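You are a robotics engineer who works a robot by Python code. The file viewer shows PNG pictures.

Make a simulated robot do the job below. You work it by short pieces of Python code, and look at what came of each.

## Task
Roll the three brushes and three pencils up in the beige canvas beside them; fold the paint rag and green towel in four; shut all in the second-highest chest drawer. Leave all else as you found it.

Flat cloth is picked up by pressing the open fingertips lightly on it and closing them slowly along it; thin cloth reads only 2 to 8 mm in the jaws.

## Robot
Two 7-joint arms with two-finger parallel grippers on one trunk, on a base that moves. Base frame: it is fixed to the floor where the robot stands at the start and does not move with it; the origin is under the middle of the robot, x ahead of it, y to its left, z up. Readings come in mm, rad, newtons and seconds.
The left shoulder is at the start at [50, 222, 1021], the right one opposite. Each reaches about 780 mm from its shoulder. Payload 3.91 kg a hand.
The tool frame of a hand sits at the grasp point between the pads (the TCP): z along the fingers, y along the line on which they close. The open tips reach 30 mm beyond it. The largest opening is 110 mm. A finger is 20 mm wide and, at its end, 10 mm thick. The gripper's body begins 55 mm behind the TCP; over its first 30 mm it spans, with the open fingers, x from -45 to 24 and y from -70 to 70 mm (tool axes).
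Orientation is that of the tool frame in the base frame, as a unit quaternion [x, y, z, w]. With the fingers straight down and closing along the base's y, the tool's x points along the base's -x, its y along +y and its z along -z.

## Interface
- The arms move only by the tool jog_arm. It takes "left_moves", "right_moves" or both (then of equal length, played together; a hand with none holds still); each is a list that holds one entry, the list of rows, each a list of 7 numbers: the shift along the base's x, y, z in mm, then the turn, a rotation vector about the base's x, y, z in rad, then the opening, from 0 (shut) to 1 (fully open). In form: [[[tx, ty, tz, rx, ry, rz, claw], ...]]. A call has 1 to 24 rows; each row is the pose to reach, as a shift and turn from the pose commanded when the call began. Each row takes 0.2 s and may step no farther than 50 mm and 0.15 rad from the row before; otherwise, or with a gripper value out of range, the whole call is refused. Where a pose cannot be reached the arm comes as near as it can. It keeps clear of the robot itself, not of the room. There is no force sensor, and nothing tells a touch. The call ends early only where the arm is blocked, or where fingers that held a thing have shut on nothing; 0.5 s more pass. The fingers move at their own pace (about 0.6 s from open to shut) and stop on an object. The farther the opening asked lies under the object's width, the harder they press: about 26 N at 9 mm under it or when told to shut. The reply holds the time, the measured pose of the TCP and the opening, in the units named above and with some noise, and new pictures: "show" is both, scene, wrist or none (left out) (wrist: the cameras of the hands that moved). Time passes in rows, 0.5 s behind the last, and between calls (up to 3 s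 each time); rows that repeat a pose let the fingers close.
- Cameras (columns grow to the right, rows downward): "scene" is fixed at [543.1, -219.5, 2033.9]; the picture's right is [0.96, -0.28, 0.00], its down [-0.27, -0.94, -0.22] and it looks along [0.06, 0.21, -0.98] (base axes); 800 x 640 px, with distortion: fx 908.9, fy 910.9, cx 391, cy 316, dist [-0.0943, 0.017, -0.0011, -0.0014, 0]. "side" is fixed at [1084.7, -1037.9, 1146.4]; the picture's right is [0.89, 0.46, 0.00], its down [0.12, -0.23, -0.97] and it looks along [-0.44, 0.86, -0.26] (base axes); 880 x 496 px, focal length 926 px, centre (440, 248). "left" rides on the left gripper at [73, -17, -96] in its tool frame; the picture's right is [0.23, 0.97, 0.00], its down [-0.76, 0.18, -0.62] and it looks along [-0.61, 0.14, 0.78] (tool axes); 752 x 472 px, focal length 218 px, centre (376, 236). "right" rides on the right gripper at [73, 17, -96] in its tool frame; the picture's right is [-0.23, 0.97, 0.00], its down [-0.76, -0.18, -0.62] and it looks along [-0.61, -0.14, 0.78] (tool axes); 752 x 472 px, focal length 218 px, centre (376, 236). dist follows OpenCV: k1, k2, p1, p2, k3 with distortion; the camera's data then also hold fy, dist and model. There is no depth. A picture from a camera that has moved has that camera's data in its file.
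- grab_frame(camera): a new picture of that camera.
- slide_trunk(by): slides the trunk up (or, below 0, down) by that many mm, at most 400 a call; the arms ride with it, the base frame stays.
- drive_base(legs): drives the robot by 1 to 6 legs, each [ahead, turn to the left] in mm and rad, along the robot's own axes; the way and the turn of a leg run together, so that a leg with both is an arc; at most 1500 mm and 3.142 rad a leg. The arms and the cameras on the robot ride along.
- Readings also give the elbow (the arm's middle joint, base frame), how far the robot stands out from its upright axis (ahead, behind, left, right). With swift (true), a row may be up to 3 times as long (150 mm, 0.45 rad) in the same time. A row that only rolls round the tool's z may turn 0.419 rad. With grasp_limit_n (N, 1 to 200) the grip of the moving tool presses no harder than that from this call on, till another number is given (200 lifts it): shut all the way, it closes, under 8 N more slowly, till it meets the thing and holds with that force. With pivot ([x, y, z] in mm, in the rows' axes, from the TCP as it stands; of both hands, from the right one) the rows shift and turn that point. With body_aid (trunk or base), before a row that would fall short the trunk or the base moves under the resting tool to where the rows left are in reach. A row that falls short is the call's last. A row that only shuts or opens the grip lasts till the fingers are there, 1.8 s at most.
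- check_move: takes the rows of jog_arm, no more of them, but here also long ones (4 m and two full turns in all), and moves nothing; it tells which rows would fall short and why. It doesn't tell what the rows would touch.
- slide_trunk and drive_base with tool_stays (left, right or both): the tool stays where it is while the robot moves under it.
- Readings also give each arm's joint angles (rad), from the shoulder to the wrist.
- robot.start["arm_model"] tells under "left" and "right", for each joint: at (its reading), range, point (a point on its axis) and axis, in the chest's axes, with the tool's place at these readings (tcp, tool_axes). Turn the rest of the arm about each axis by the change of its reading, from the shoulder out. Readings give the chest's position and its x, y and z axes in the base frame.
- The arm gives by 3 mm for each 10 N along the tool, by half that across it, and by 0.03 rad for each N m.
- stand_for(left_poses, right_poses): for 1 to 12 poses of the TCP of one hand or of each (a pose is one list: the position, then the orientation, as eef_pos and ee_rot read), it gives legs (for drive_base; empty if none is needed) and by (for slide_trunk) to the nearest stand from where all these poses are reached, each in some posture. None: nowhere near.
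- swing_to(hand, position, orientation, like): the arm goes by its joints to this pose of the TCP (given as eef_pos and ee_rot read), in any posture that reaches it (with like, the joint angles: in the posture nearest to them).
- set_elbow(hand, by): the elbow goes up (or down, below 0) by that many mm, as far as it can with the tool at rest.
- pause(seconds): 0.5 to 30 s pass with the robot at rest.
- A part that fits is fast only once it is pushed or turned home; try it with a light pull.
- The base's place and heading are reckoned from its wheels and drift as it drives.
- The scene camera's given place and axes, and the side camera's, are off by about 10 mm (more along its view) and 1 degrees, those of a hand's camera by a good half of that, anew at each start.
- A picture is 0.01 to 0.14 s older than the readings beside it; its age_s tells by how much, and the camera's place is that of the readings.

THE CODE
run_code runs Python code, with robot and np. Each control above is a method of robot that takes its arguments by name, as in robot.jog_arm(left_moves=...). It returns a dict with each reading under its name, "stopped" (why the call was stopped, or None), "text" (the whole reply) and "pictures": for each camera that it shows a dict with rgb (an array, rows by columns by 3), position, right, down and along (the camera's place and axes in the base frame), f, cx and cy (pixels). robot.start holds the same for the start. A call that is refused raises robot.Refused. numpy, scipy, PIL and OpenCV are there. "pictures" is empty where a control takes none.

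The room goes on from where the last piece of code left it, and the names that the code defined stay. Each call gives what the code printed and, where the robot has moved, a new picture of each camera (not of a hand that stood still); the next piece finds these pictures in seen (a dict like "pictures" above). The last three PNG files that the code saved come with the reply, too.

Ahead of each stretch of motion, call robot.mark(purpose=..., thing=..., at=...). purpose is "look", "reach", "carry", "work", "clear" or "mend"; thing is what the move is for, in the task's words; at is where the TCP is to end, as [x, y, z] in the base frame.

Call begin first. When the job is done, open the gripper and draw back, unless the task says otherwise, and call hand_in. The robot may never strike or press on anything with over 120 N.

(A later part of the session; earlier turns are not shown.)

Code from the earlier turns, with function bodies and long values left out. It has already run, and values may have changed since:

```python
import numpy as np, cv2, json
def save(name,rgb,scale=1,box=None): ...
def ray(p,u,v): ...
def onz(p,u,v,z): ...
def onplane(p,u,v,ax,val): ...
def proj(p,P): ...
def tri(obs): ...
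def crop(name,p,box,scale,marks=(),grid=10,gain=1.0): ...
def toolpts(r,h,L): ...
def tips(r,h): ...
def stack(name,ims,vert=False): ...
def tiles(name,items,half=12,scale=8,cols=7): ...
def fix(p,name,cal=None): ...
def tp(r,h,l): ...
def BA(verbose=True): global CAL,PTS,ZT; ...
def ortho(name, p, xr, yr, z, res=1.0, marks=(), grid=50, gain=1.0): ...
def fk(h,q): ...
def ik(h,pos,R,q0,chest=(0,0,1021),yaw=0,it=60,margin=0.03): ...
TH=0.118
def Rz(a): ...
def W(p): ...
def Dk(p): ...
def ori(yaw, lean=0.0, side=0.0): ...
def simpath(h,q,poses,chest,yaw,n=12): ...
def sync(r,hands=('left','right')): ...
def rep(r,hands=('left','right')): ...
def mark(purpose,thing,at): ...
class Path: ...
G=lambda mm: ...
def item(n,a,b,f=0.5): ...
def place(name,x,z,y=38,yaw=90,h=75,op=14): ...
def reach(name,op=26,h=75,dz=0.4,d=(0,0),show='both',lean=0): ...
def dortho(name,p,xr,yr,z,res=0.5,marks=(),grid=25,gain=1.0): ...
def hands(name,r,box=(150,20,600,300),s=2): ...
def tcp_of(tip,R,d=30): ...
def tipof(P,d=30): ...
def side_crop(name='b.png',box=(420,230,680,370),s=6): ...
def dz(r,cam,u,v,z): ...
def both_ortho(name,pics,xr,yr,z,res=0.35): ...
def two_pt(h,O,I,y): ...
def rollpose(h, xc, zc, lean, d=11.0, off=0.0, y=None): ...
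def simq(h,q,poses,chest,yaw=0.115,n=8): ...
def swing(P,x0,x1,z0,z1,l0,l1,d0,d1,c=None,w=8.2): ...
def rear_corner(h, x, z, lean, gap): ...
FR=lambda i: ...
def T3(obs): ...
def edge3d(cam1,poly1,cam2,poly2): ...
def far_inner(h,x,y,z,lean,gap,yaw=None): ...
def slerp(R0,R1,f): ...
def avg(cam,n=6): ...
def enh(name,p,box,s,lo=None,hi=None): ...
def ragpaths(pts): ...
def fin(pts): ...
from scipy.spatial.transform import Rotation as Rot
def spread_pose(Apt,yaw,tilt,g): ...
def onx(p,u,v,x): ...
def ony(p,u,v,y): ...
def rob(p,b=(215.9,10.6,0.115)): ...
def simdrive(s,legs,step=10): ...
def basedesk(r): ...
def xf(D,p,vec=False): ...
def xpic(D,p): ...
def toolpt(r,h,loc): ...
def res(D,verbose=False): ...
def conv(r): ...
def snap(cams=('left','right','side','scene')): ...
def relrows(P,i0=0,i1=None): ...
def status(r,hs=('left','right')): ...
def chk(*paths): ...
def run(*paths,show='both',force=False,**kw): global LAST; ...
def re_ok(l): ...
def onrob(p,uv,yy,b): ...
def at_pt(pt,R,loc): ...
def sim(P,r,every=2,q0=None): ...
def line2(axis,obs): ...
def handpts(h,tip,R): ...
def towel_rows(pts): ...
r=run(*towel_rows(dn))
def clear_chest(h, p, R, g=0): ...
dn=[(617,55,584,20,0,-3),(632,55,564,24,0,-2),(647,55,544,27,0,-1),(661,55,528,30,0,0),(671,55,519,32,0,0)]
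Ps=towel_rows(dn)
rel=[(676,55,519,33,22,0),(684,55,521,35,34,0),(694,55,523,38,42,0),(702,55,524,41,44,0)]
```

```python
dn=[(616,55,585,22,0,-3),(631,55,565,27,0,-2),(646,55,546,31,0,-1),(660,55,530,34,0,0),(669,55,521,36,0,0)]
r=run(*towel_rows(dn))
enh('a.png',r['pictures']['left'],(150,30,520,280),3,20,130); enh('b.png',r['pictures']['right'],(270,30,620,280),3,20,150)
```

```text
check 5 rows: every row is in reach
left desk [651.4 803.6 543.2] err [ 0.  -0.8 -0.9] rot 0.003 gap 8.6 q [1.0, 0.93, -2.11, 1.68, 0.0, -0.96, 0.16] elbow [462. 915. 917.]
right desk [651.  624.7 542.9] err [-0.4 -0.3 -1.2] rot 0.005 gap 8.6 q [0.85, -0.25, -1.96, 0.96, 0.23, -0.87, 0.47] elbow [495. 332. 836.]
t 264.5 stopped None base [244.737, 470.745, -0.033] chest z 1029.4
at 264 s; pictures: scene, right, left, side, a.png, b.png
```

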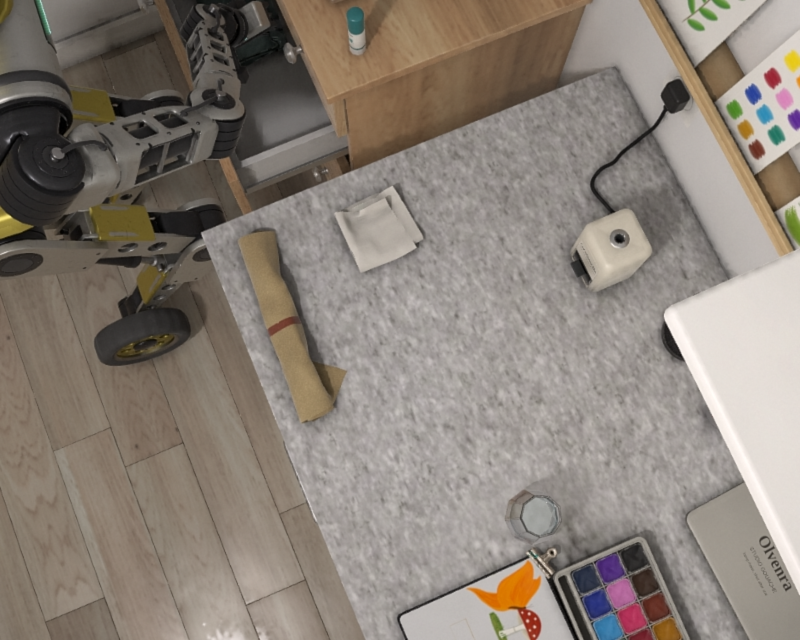

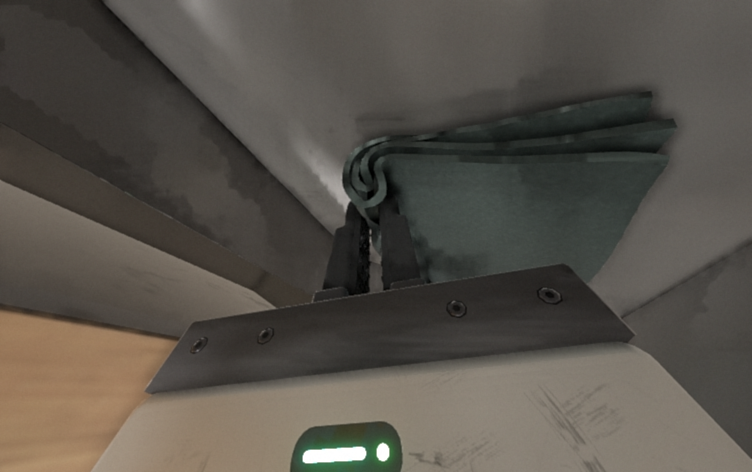

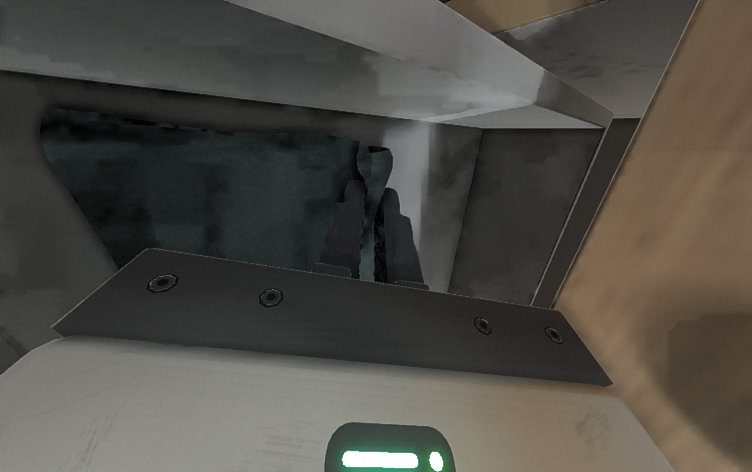

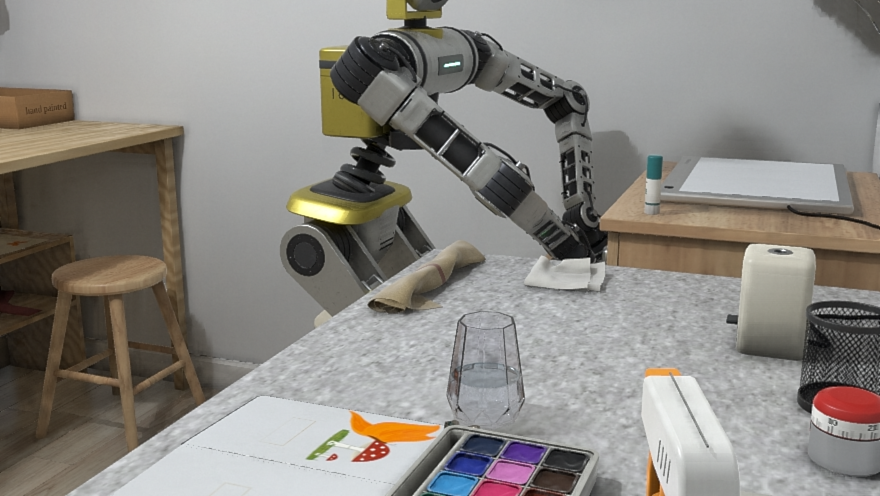

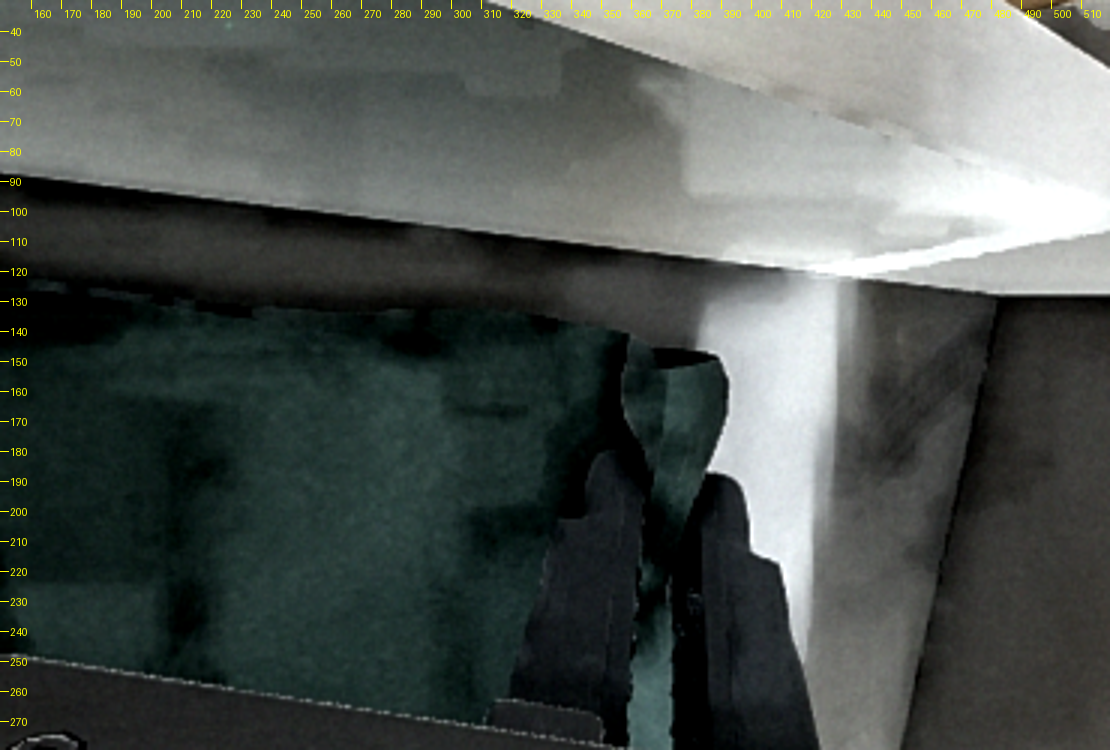

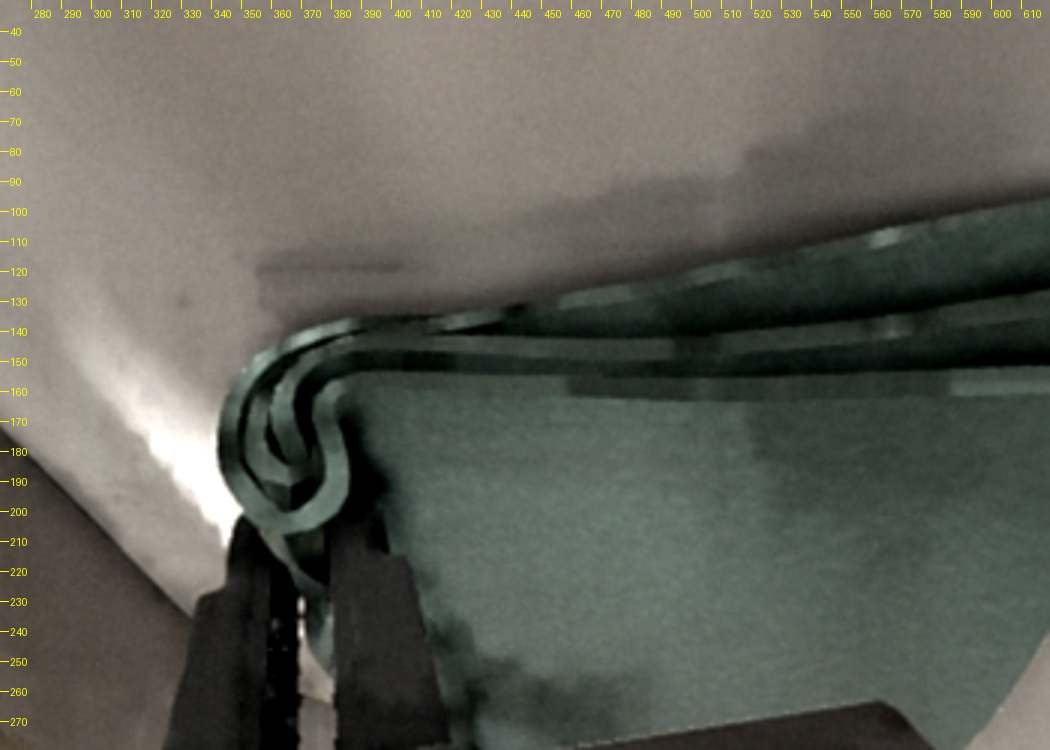

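```python
rel=[(674,55,524,38,22,0),(682,55,528,42,36,0),(689,55,532,45,46,0)]
Ps=towel_rows(rel)
for P in Ps:
    for (p,R,c),q in zip(P.rows,rel): print(P.h,p.round(),clear_chest(P.h,p,R,q[4]))
mark('clear','green towel',W(np.array([668,715,552])))
r=run(*Ps)
enh('a.png',r['pictures']['left'],(150,30,520,280),3,20,130); enh('b.png',r['pictures']['right'],(270,30,620,280),3,20,150)
```

```text
left [656. 805. 546.] {'top': 17.0, 'lid': 109.0, 'knob': 21.0, 'front': 31.0, 'side': 19.0, 'floor': 16.0}
left [662. 805. 549.] {'top': 15.0, 'lid': 114.0, 'knob': 22.0, 'front': 27.0, 'side': 16.0, 'floor': 15.0}
left [668. 805. 552.] {'top': 14.0, 'lid': 113.0, 'knob': 21.0, 'front': 25.0, 'side': 15.0, 'floor': 14.0}
right [656. 625. 546.] {'top': 17.0, 'lid': 108.0, 'knob': 74.0, 'front': 31.0, 'side': 108.0, 'floor': 16.0}
right [662. 626. 549.] {'top': 15.0, 'lid': 108.0, 'knob': 75.0, 'front': 27.0, 'side': 110.0, 'floor': 15.0}
right [668. 626. 552.] {'top': 14.0, 'lid': 107.0, 'knob': 76.0, 'front': 25.0, 'side': 112.0, 'floor': 14.0}
check 3 rows: every row is in reach
left desk [667.2 804.7 551.3] err [-0.6 -0.6 -0.9] rot 0.004 gap 45.7 q [0.97, 0.92, -2.11, 1.65, -0.21, -0.98, 0.3] elbow [459. 915. 913.]
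right desk [668.  625.5 550.7] err [ 0.2 -0.5 -1.5] rot 0.003 gap 45.7 q [0.82, -0.29, -1.99, 0.89, 0.04, -0.92, 0.6] elbow [487. 345. 833.]
t 265.6 stopped None base [244.737, 470.745, -0.033] chest z 1030.3
at 266 s; pictures: scene, right, left, side, a.png, b.png
```

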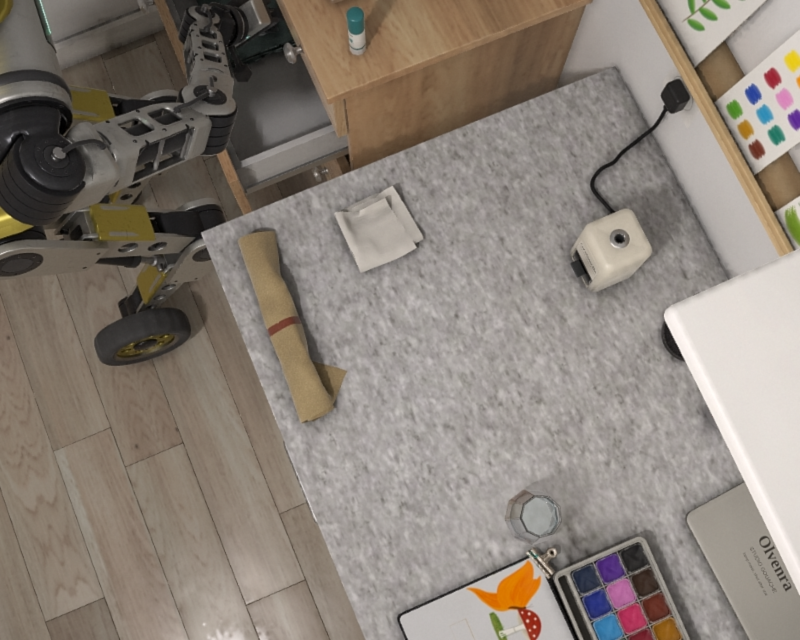

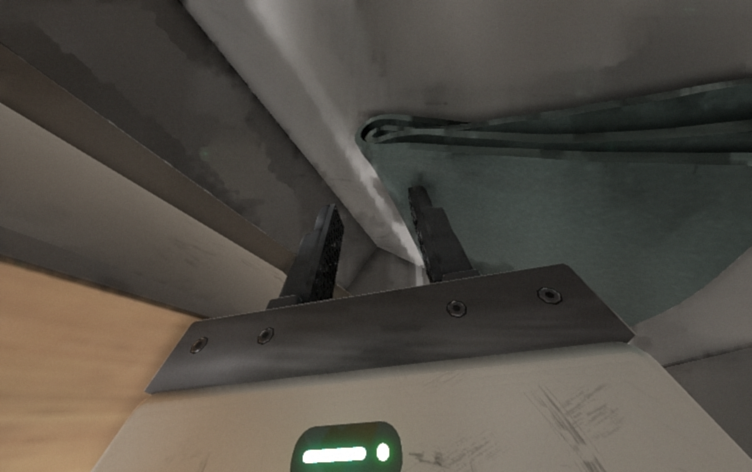

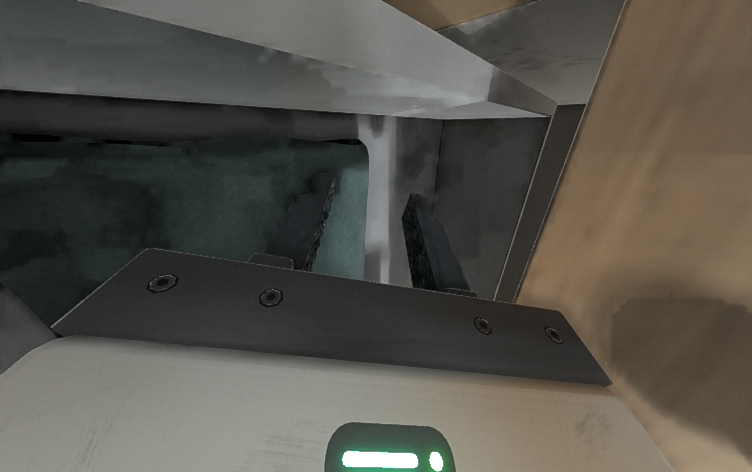

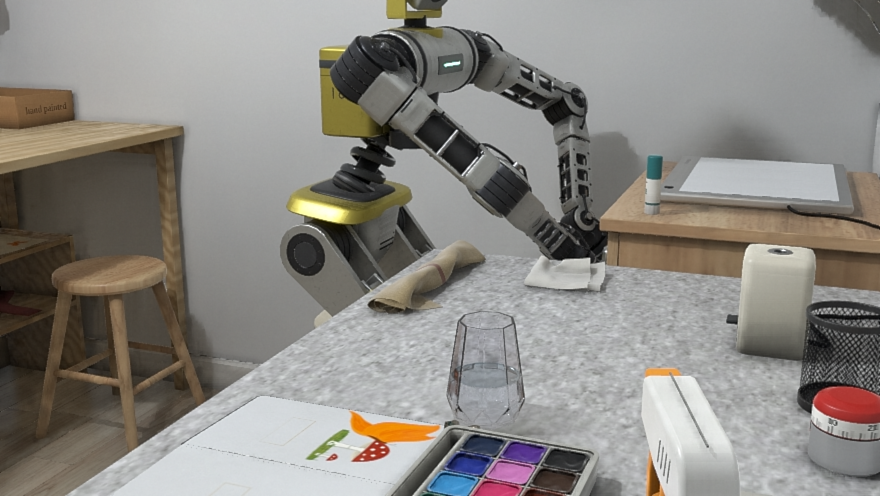

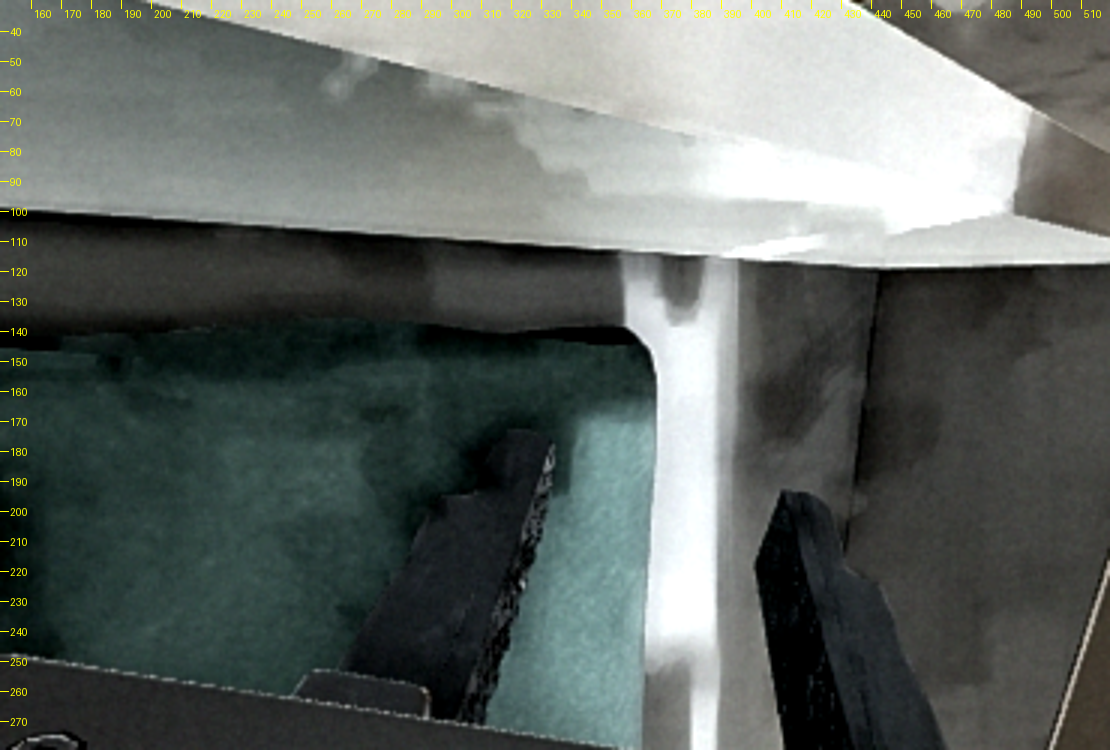

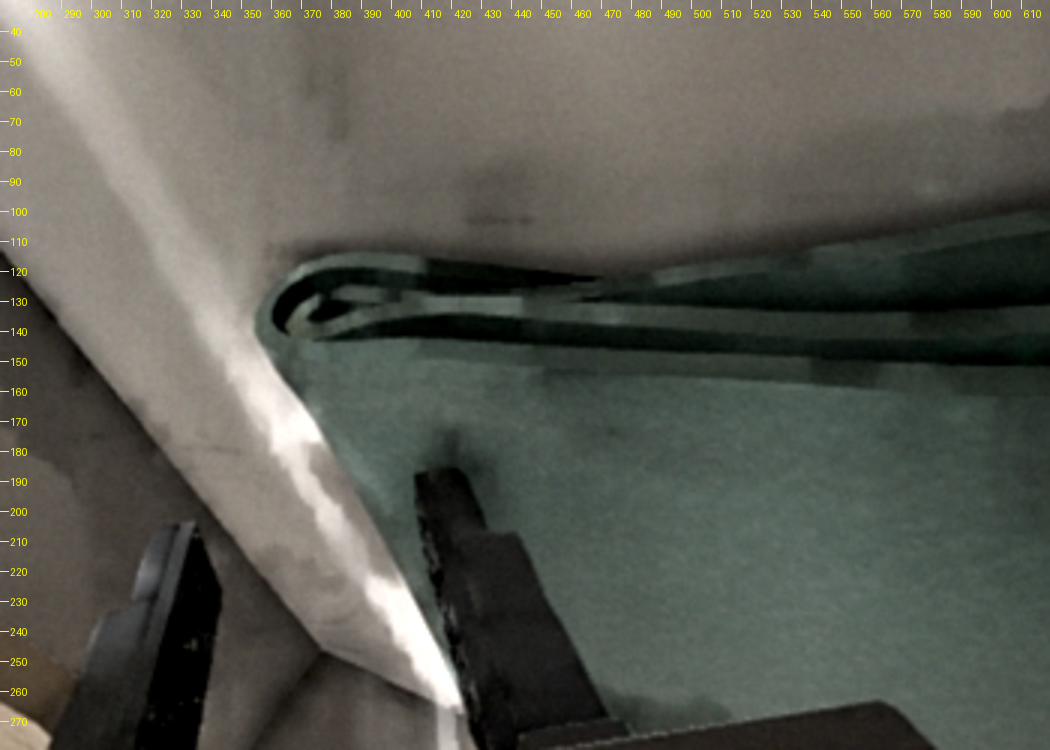

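```python
def tippath(h,way,P=None):
    P=P or Path(h)
    for (x,y,z,yw,l,s,g,n) in way:
        R=ori(yw,l,s); P.to(tcp_of(np.array([x,y,z],float),R),R,G(g) if g>0 else 0,n=n)
    return P
PL=tippath('left',[(678,812,548,-90,43,18,40,1),(652,812,574,-90,36,17,34,1),(622,812,602,-90,28,15,26,1),(594,812,632,-90,20,12,18,1),(572,812,660,-90,14,9,10,1),(560,812,675,-90,12,8,4,1)])
PR=tippath('right',[(678,632,548,90,43,18,42,1),(652,630,574,90,36,17,40,1),(622,624,604,90,28,15,38,1),(596,612,638,90,20,12,36,1),(578,594,675,90,13,9,34,1),(568,568,712,90,8,6,34,1),(562,534,746,90,4,3,34,1),(560,494,775,90,1,1,34,1),(561,450,797,90,0,0,34,1),(566,404,812,90,0,0,34,1),(575,358,821,90,0,0,34,1),(587,312,826,90,0,0,34,1),(601,267,828,90,0,0,34,1),(617,223,827,90,0,0,34,1),(634,181,823,90,0,0,34,1),(650,143,817,90,0,0,34,1),(660,120,810,90,0,0,34,1)])
for P in (PL,PR):
    for p,R,c in P.rows[:12]: print(P.h,p.round(),clear_chest(P.h,p,R,c*110))
sim(PL,r); sim(PR,r); print(chk(PL,PR))
```

```text
left [658. 805. 569.] {'top': 12.0, 'lid': 99.0, 'knob': 16.0, 'front': 29.0, 'side': 29.0, 'floor': 33.0}
left [634. 805. 597.] {'top': 20.0, 'lid': 78.0, 'knob': 7.0, 'front': 36.0, 'side': 31.0, 'floor': 63.0}
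left [621. 805. 612.] {'top': 26.0, 'lid': 71.0, 'knob': 10.0, 'front': 41.0, 'side': 32.0, 'floor': 80.0}
left [608. 805. 628.] {'top': 38.0, 'lid': 67.0, 'knob': 18.0, 'front': 42.0, 'side': 33.0, 'floor': 97.0}
left [596. 806. 644.] {'top': 53.0, 'lid': 64.0, 'knob': 25.0, 'front': 51.0, 'side': 37.0, 'floor': 114.0}
left [584. 806. 660.] {'top': 65.0, 'lid': 63.0, 'knob': 32.0, 'front': 68.0, 'side': 47.0, 'floor': 131.0}
left [565. 807. 689.] {'top': 77.0, 'lid': 65.0, 'knob': 54.0, 'front': 70.0, 'side': 72.0, 'floor': 162.0}
left [554. 808. 704.] {'top': 86.0, 'lid': 71.0, 'knob': 70.0, 'front': 73.0, 'side': 86.0, 'floor': 179.0}
right [658. 625. 569.] {'top': 11.0, 'lid': 94.0, 'knob': 74.0, 'front': 31.0, 'side': 111.0, 'floor': 32.0}
right [634. 623. 597.] {'top': 17.0, 'lid': 74.0, 'knob': 76.0, 'front': 39.0, 'side': 118.0, 'floor': 62.0}
right [621. 620. 613.] {'top': 21.0, 'lid': 67.0, 'knob': 77.0, 'front': 44.0, 'side': 127.0, 'floor': 79.0}
right [608. 617. 630.] {'top': 32.0, 'lid': 63.0, 'knob': 78.0, 'front': 47.0, 'side': 140.0, 'floor': 96.0}
right [597. 612. 648.] {'top': 45.0, 'lid': 59.0, 'knob': 78.0, 'front': 59.0, 'side': 154.0, 'floor': 115.0}
right [586. 606. 666.] {'top': 58.0, 'lid': 57.0, 'knob': 78.0, 'front': 65.0, 'side': 171.0, 'floor': 134.0}
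right [578. 598. 685.] {'top': 66.0, 'lid': 54.0, 'knob': 79.0, 'front': 69.0, 'side': 187.0, 'floor': 155.0}
right [571. 589. 704.] {'top': 69.0, 'lid': 55.0, 'knob': 84.0, 'front': 73.0, 'side': 203.0, 'floor': 175.0}
right [568. 577. 723.] {'top': 70.0, 'lid': 55.0, 'knob': 85.0, 'front': 85.0, 'side': 205.0, 'floor': 195.0}
right [564. 565. 742.] {'top': 74.0, 'lid': 56.0, 'knob': 80.0, 'front': 100.0, 'side': 203.0, 'floor': 215.0}
right [562. 549. 759.] {'top': 80.0, 'lid': 59.0, 'knob': 72.0, 'front': 115.0, 'side': 200.0, 'floor': 233.0}
right [560. 532. 776.] {'top': 86.0, 'lid': 66.0, 'knob': 71.0, 'front': 132.0, 'side': 201.0, 'floor': 251.0}
[634. 805. 597.] 0.2 [1.12, 1.08, -2.14, 1.92, 0.03, -1.03, 0.09] elbow [442.0, 943.0, 953.0]
[608. 805. 628.] 0.1 [1.23, 1.19, -2.15, 2.07, 0.27, -1.05, -0.07] elbow [423.0, 959.0, 978.0]
[584. 806. 660.] 0.2 [1.35, 1.31, -2.14, 2.19, 0.53, -1.07, -0.26] elbow [398.0, 973.0, 999.0]
[554. 808. 704.] 0.0 [1.48, 1.47, -2.09, 2.31, 0.85, -1.15, -0.5] elbow [354.0, 986.0, 1016.0]
[634. 623. 597.] 0.2 [0.94, -0.17, -1.91, 1.26, 0.27, -1.09, 0.45] elbow [517.0, 311.0, 854.0]
[608. 617. 630.] 0.1 [1.01, -0.12, -1.85, 1.44, 0.47, -1.19, 0.35] elbow [531.0, 296.0, 870.0]
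[586. 606. 666.] 0.1 [1.08, -0.09, -1.77, 1.58, 0.69, -1.3, 0.26] elbow [544.0, 285.0, 888.0]
[571. 589. 704.] 0.1 [1.15, -0.05, -1.68, 1.68, 0.89, -1.42, 0.19] elbow [554.0, 274.0, 906.0]
[564. 565. 742.] 0.1 [1.21, 0.01, -1.6, 1.77, 1.05, -1.53, 0.16] elbow [563.0, 258.0, 924.0]
[560. 532. 776.] 0.1 [1.26, 0.08, -1.52, 1.85, 1.2, -1.63, 0.14] elbow [568.0, 236.0, 940.0]
[559. 493. 805.] 0.0 [1.3, 0.18, -1.45, 1.94, 1.33, -1.71, 0.11] elbow [569.0, 205.0, 955.0]
[561. 450. 827.] 0.0 [1.34, 0.32, -1.4, 2.03, 1.41, -1.76, 0.08] elbow [564.0, 166.0, 966.0]
[566. 404. 842.] 0.1 [1.35, 0.47, -1.35, 2.12, 1.47, -1.78, 0.01] elbow [548.0, 122.0, 975.0]
[575. 358. 851.] 0.1 [1.36, 0.64, -1.3, 2.16, 1.5, -1.78, -0.11] elbow [525.0, 80.0, 982.0]
[587. 312. 856.] 0.1 [1.35, 0.79, -1.27, 2.17, 1.53, -1.78, -0.25] elbow [497.0, 44.0, 988.0]
[601. 267. 858.] 0.1 [1.35, 0.92, -1.25, 2.13, 1.53, -1.76, -0.42] elbow [468.0, 17.0, 993.0]
[617. 223. 857.] 0.1 [1.34, 1.03, -1.23, 2.07, 1.53, -1.75, -0.59] elbow [443.0, -2.0, 997.0]
[634. 181. 853.] 0.1 [1.32, 1.1, -1.23, 1.97, 1.52, -1.73, -0.75] elbow [424.0, -13.0, 1000.0]
[660. 120. 840.] 0.1 [1.3, 1.16, -1.24, 1.79, 1.49, -1.68, -0.99] elbow [409.0, -20.0, 1000.0]
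check 30 rows: every row is in reach
True
at 266 s; pictures: scene, side
```

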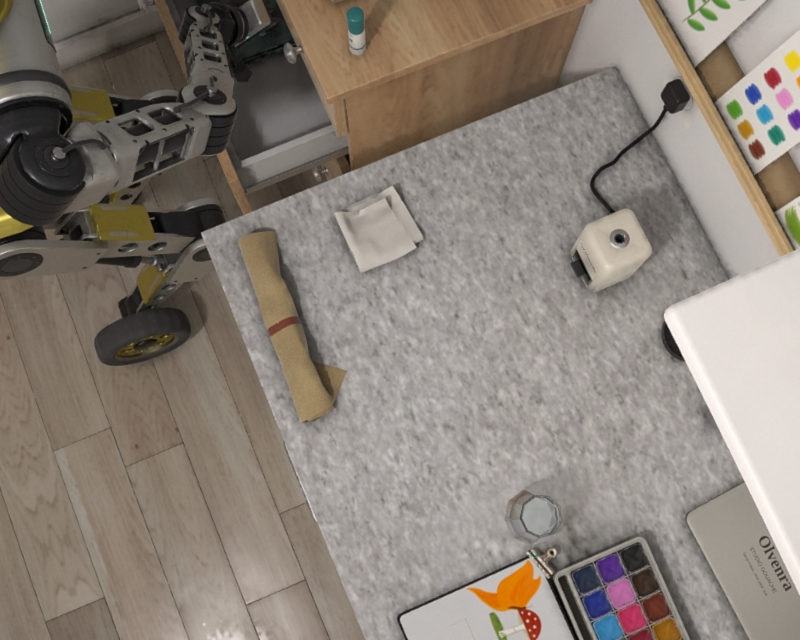

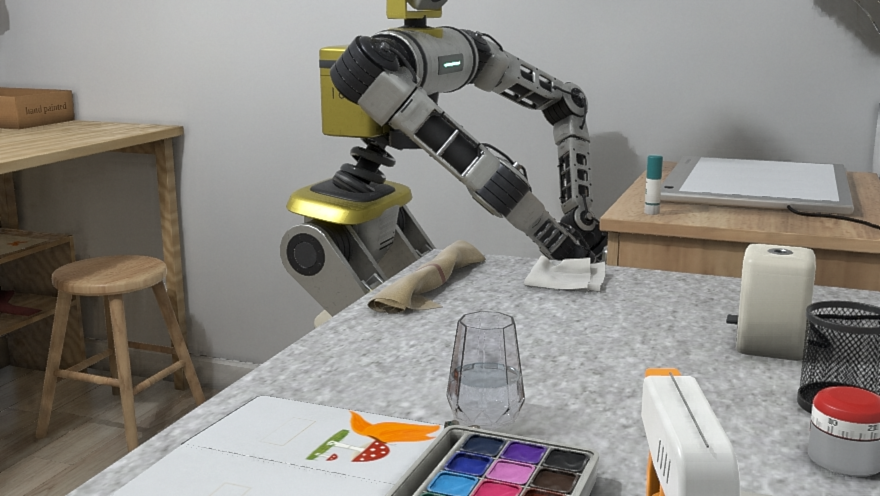

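```python
from scipy.interpolate import PchipInterpolator
CUR={}
def flow(h,start,way,step=44.,astep=7.5,n=None,P=None):
    A_=np.array([start]+list(way),float)
    def pose(v):
        R=ori(v[3],v[4],v[5]); return tcp_of(v[:3],R),R
    ps=[pose(v) for v in A_]
    d=[max(np.linalg.norm(b[0]-a[0])/step,np.degrees((b[1]*a[1].inv()).magnitude())/astep,1e-3) for a,b in zip(ps[:-1],ps[1:])]
    s=np.concatenate([[0],np.cumsum(d)]); f=PchipInterpolator(s,A_)
    m=n or int(np.ceil(s[-1]*1.02))+1
    w=np.ones(m); w[0]=0.5; w[-1]=0.5
    P=P or Path(h)
    for t in np.cumsum(w)/w.sum()*s[-1]:
        v=f(min(t,s[-1])); p,R=pose(v); c=G(v[6]) if v[6]>0.5 else 0.0
        P.rows.append((p,R,c)); P.p,P.R,P.c=p,R,c
    return P
PL=flow('left',(689,812,532,-90,45,18,46),[(675,812,547,-90,43,18,40),(646,812,571,-90,37,17,34),(618,812,600,-90,29,15,24),(592,812,632,-90,20,12,14)])
PR=flow('right',(689,632.5,532,90,45,18,46),[(675,632,547,90,43,18,42),(646,630,571,90,37,17,40),(618,624,602,90,28,15,38),(580,596,672,90,13,9,34),(562,534,746,90,4,3,34),(563,440,800,90,0,0,34),(590,300,826,90,0,0,34),(634,181,823,90,0,0,34),(660,120,808,90,0,0,34)])
for P in (PL,PR):
    print(P.h,len(P.rows),[min(clear_chest(P.h,p,R,c*110).values()) for p,R,c in P.rows])
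mark('reach','paint rag',W(np.array([660,120,783])))
r=run(PL,PR)
F={k:fix(p,k) for k,p in r['pictures'].items()}
dortho('a.png',F['right'],(590,740),(40,200),758,res=0.2)
```

```text
left 5 [15.0, 14.0, 23.0, 31.0, 34.0]
right 19 [14.0, 25.0, 33.0, 51.0, 54.0, 54.0, 58.0, 68.0, 71.0, 75.0, 74.0, 69.0, 62.0, 57.0, 72.0, 102.0, 138.0, 171.0, 183.0]
check 19 rows: every row is in reach
left desk [581.9 805.6 658.9] err [ 0.1 -0.5 -0.7] rot 0.003 gap 13.7 q [1.34, 1.31, -2.13, 2.2, 0.53, -1.08, -0.27] elbow [396. 974. 997.]
right desk [659.8 120.6 836.9] err [-0.2  0.6 -1.1] rot 0.005 gap 33.8 q [1.32, 1.16, -1.27, 1.79, 1.49, -1.67, -0.99] elbow [ 410.  -20. 1001.]
t 270.5 stopped None base [244.737, 470.745, -0.033] chest z 1028.4
at 270 s; pictures: scene, right, left, side, a.png
```

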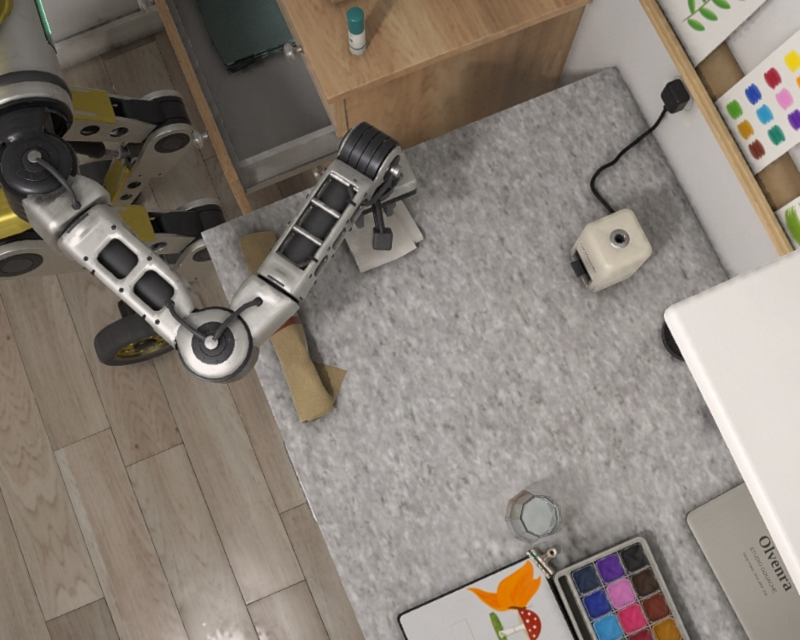

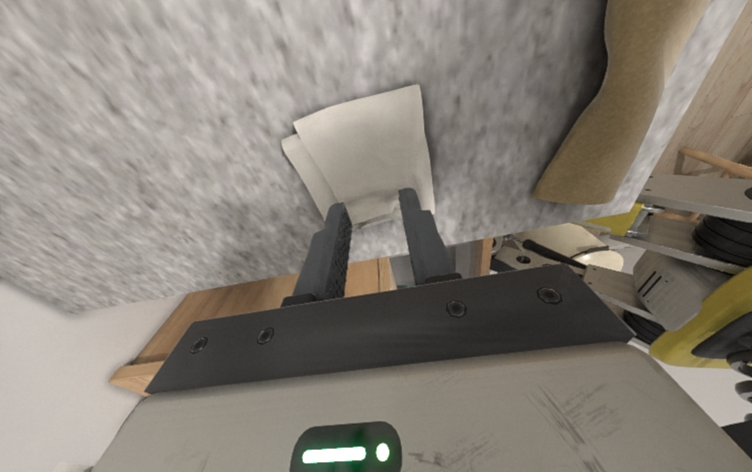

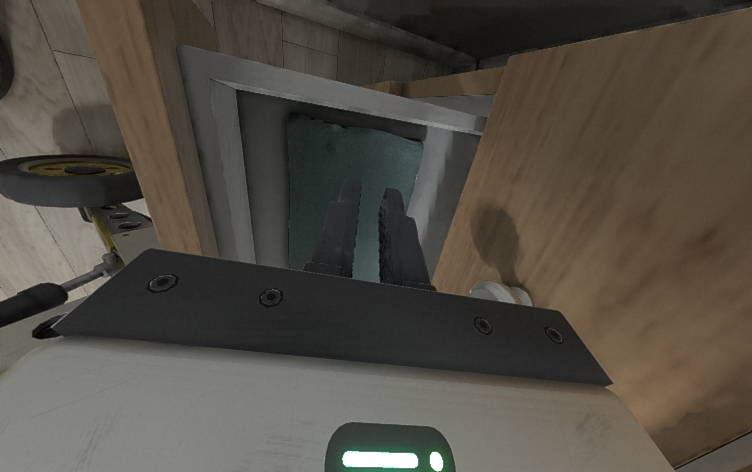

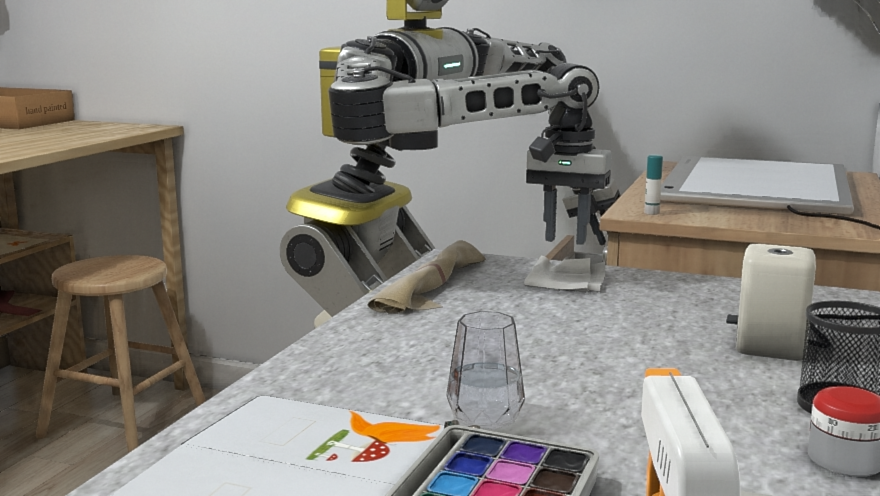

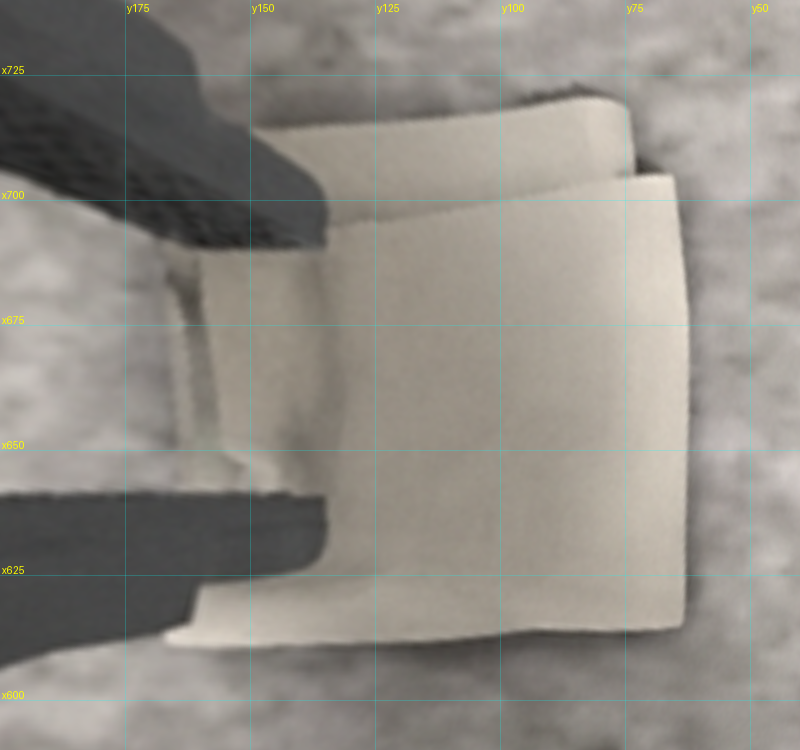

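```python
R90=ori(90)
P=Path('right').to(np.array([662,112,800.]),R90,G(34),n=1).to(np.array([662,112,786.]),n=1).to(np.array([662,112,782.2]),n=1)
P.to(np.array([662,114,782.2]),c=0,n=6).hold(1,0).to(np.array([662,114,792.]),n=1).to(np.array([661,116,822.]),n=2)
mark('reach','paint rag',W(np.array([662,112,782])))
r=run(P)
S=snap(('side',)); enh('a.png',S['side'],(505,215,625,305),8)
enh('b.png',r['pictures']['right'],(230,40,530,280),3.5)
```

```text
check 13 rows: every row is in reach
right desk [660.6 116.3 821.4] err [-0.4  0.3 -0.6] rot 0.005 gap 7.6 q [1.3, 1.16, -1.29, 1.78, 1.47, -1.62, -1.0] elbow [408. -21. 999.]
t 279.1 stopped None base [244.737, 470.745, -0.033] chest z 1030.3
at 279 s; pictures: scene, right, side, a.png, b.png
```

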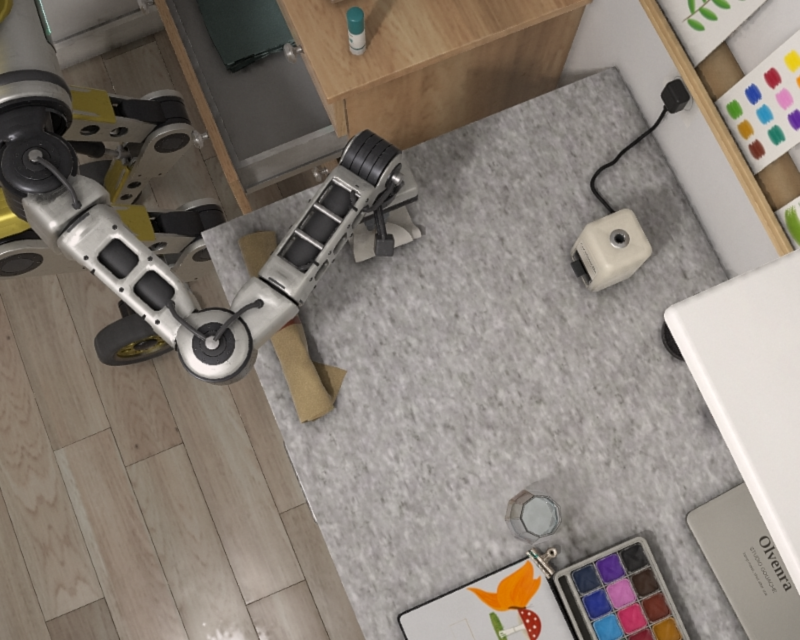

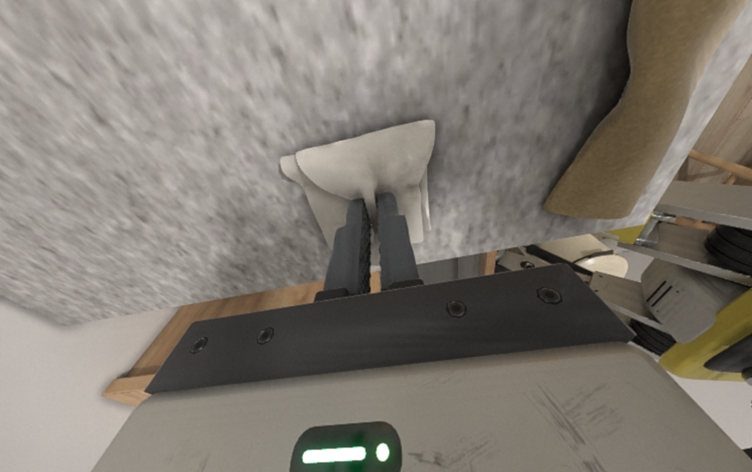

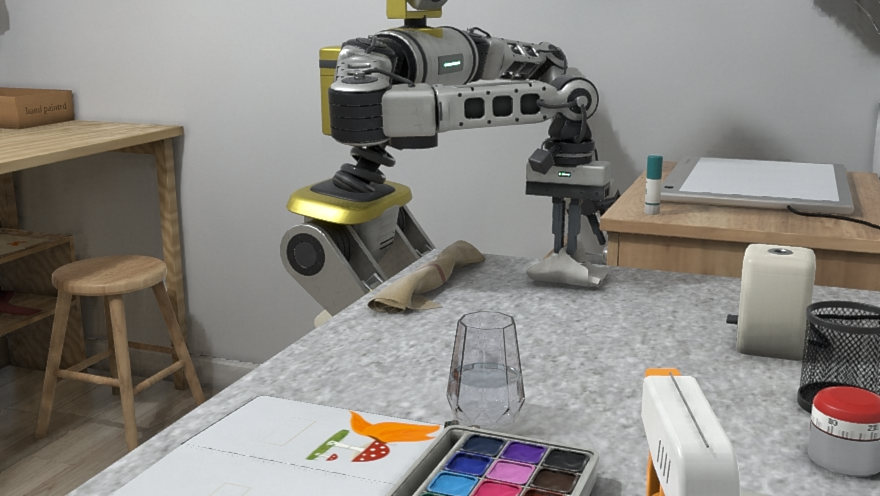

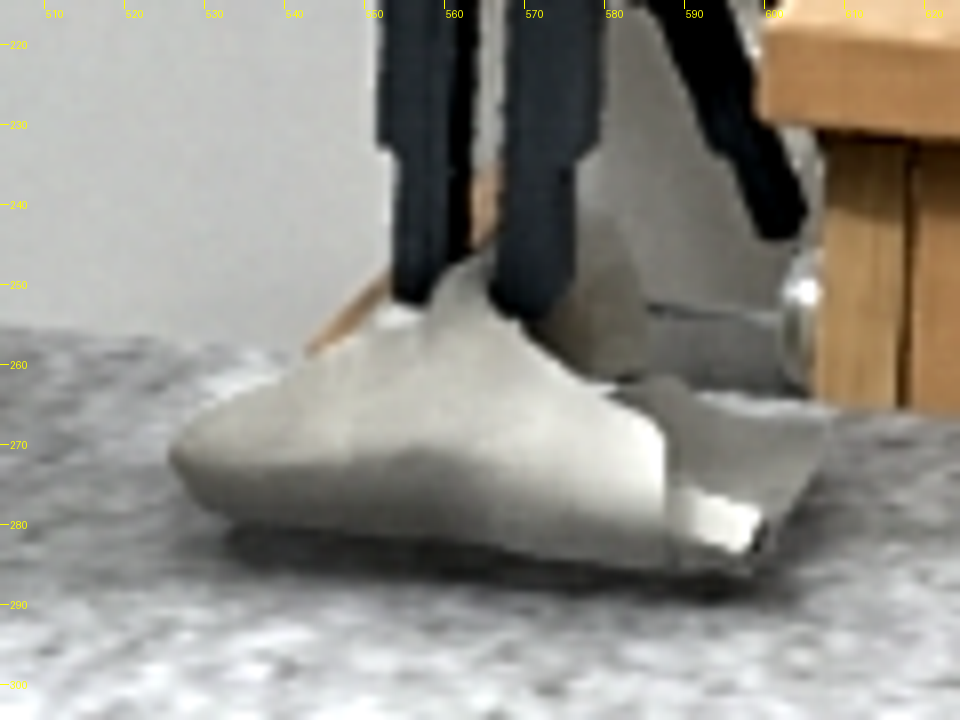

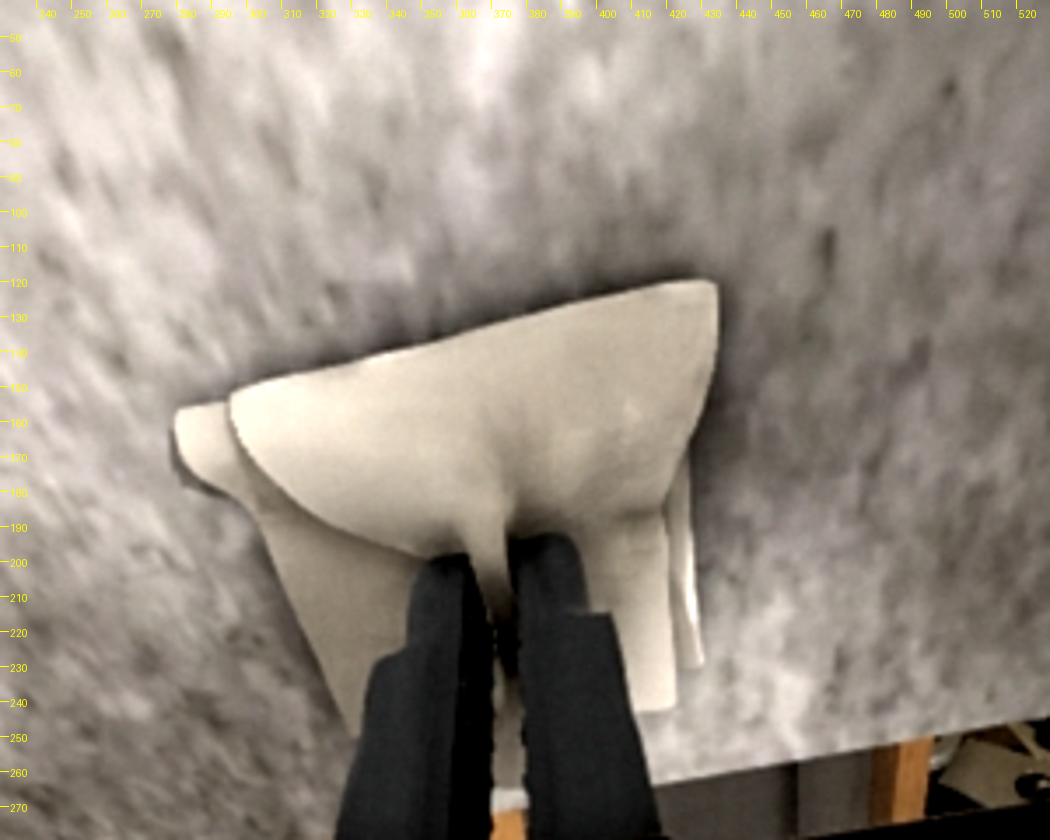

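```python
A={c:avg(c,4) for c in ('side','right','scene','left')}; F={k:fix(A[k],k) for k in A}
for n,a,b_ in [('centre corner',(526,271),(433,122)),('inner far-right',(599,282),(280,160)),('top far-right',(587,270),(295,153)),('far-left',(608,267),(331,251))]:
    print(n,T3([(F['side'],*a),(F['right'],*b_)]))
enh('a.png',A['side'],(515,235,620,300),10); enh('b.png',A['scene'],(335,180,435,280),9); enh('c.png',A['right'],(270,110,450,275),6)
print(robot.grab_frame(camera='right')['text'])
```

```text
centre corner (array([613.8,  77.5, 770.5]), [0.3, 0.3])
inner far-right (array([717.3,  78.6, 764.7]), [0.4, 0.4])
top far-right (array([699.9,  73.5, 781.1]), [1.6, 1.6])
far-left (array([713.1, 167.4, 762.1]), [0.2, 0.2])
taken
at 279 s; pictures: a.png, b.png, c.png
```

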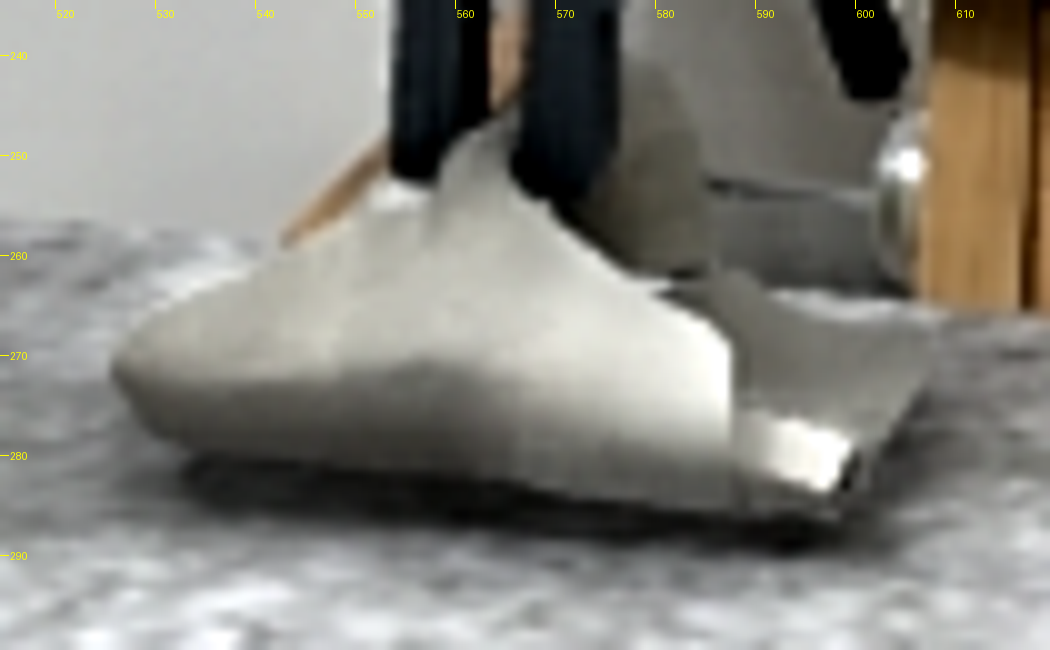

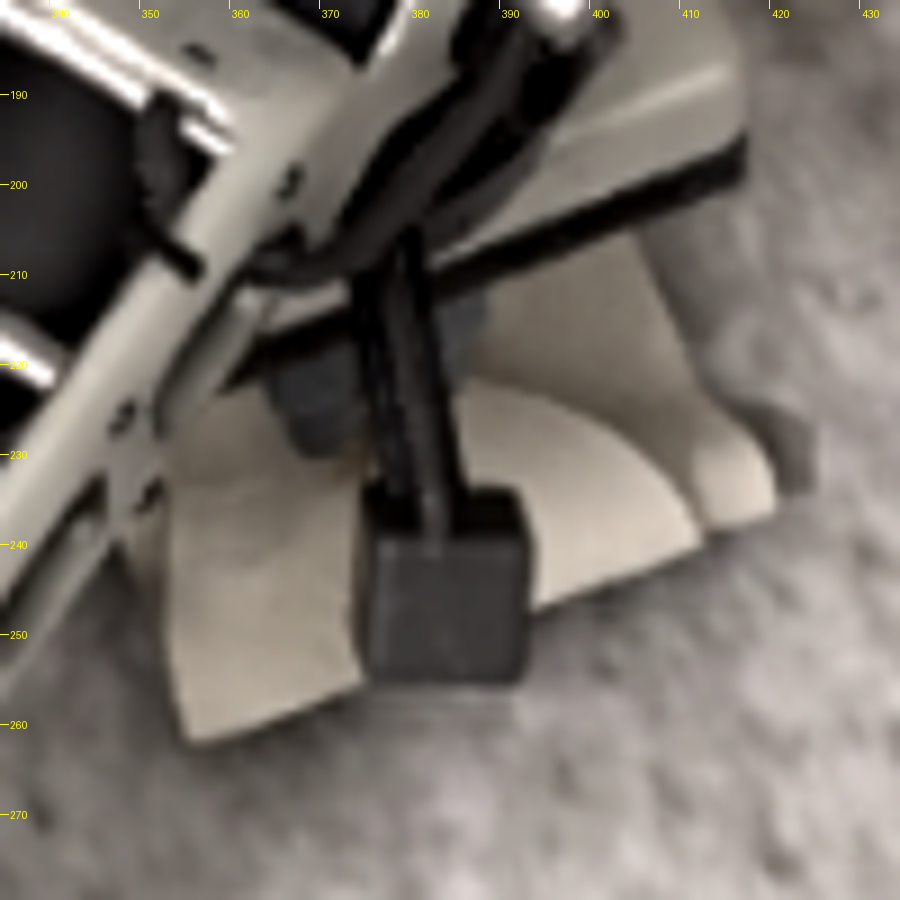

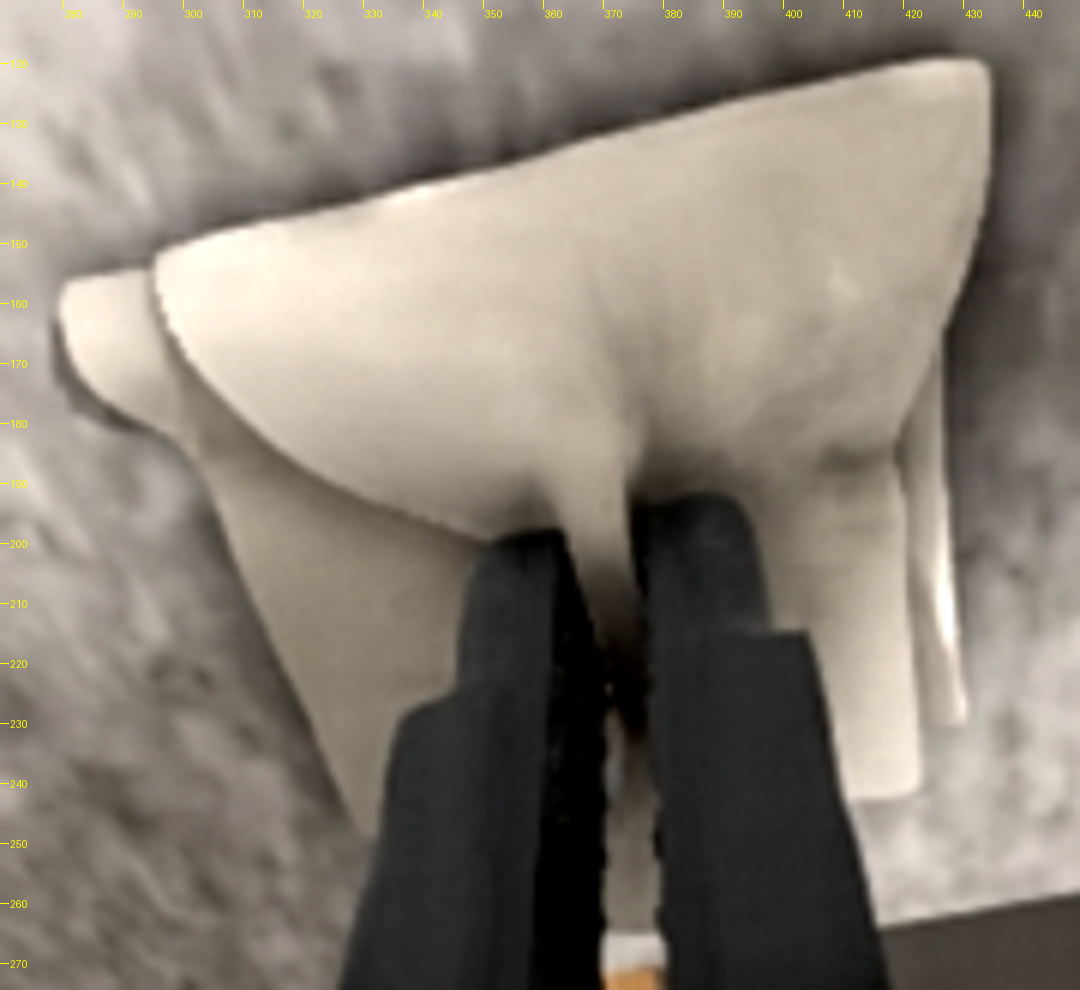

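```python
P=Path('right').to(np.array([662,114,795.]),n=2).to(np.array([662,113,785.]),n=1).to(np.array([662,112,783.2]),n=1)
P.to(np.array([662,109,783.2]),c=G(40),n=3).to(np.array([660,109,792.]),c=G(40),n=1).to(np.array([628,112,815.]),ori(90,2,0),G(38),n=2)
mark('mend','paint rag',W(np.array([623,112,782])))
r=run(P)
A={c:avg(c,3) for c in ('side','right')}; F={k:fix(A[k],k) for k in A}
enh('a.png',A['side'],(505,225,625,305),8)
enh('b.png',A['right'],(160,0,480,280),3.5)
dortho('c.png',F['right'],(590,740),(40,200),757,res=0.2)
```

```text
check 10 rows: every row is in reach
right desk [627.9 112.6 814.3] err [-0.1  0.6 -0.7] rot 0.006 gap 36.7 q [1.24, 1.28, -1.27, 1.94, 1.46, -1.56, -0.96] elbow [ 374.  -35. 1002.]
t 281.9 stopped None base [244.737, 470.745, -0.033] chest z 1030.3
at 282 s; pictures: scene, right, side, a.png, b.png, c.png
```

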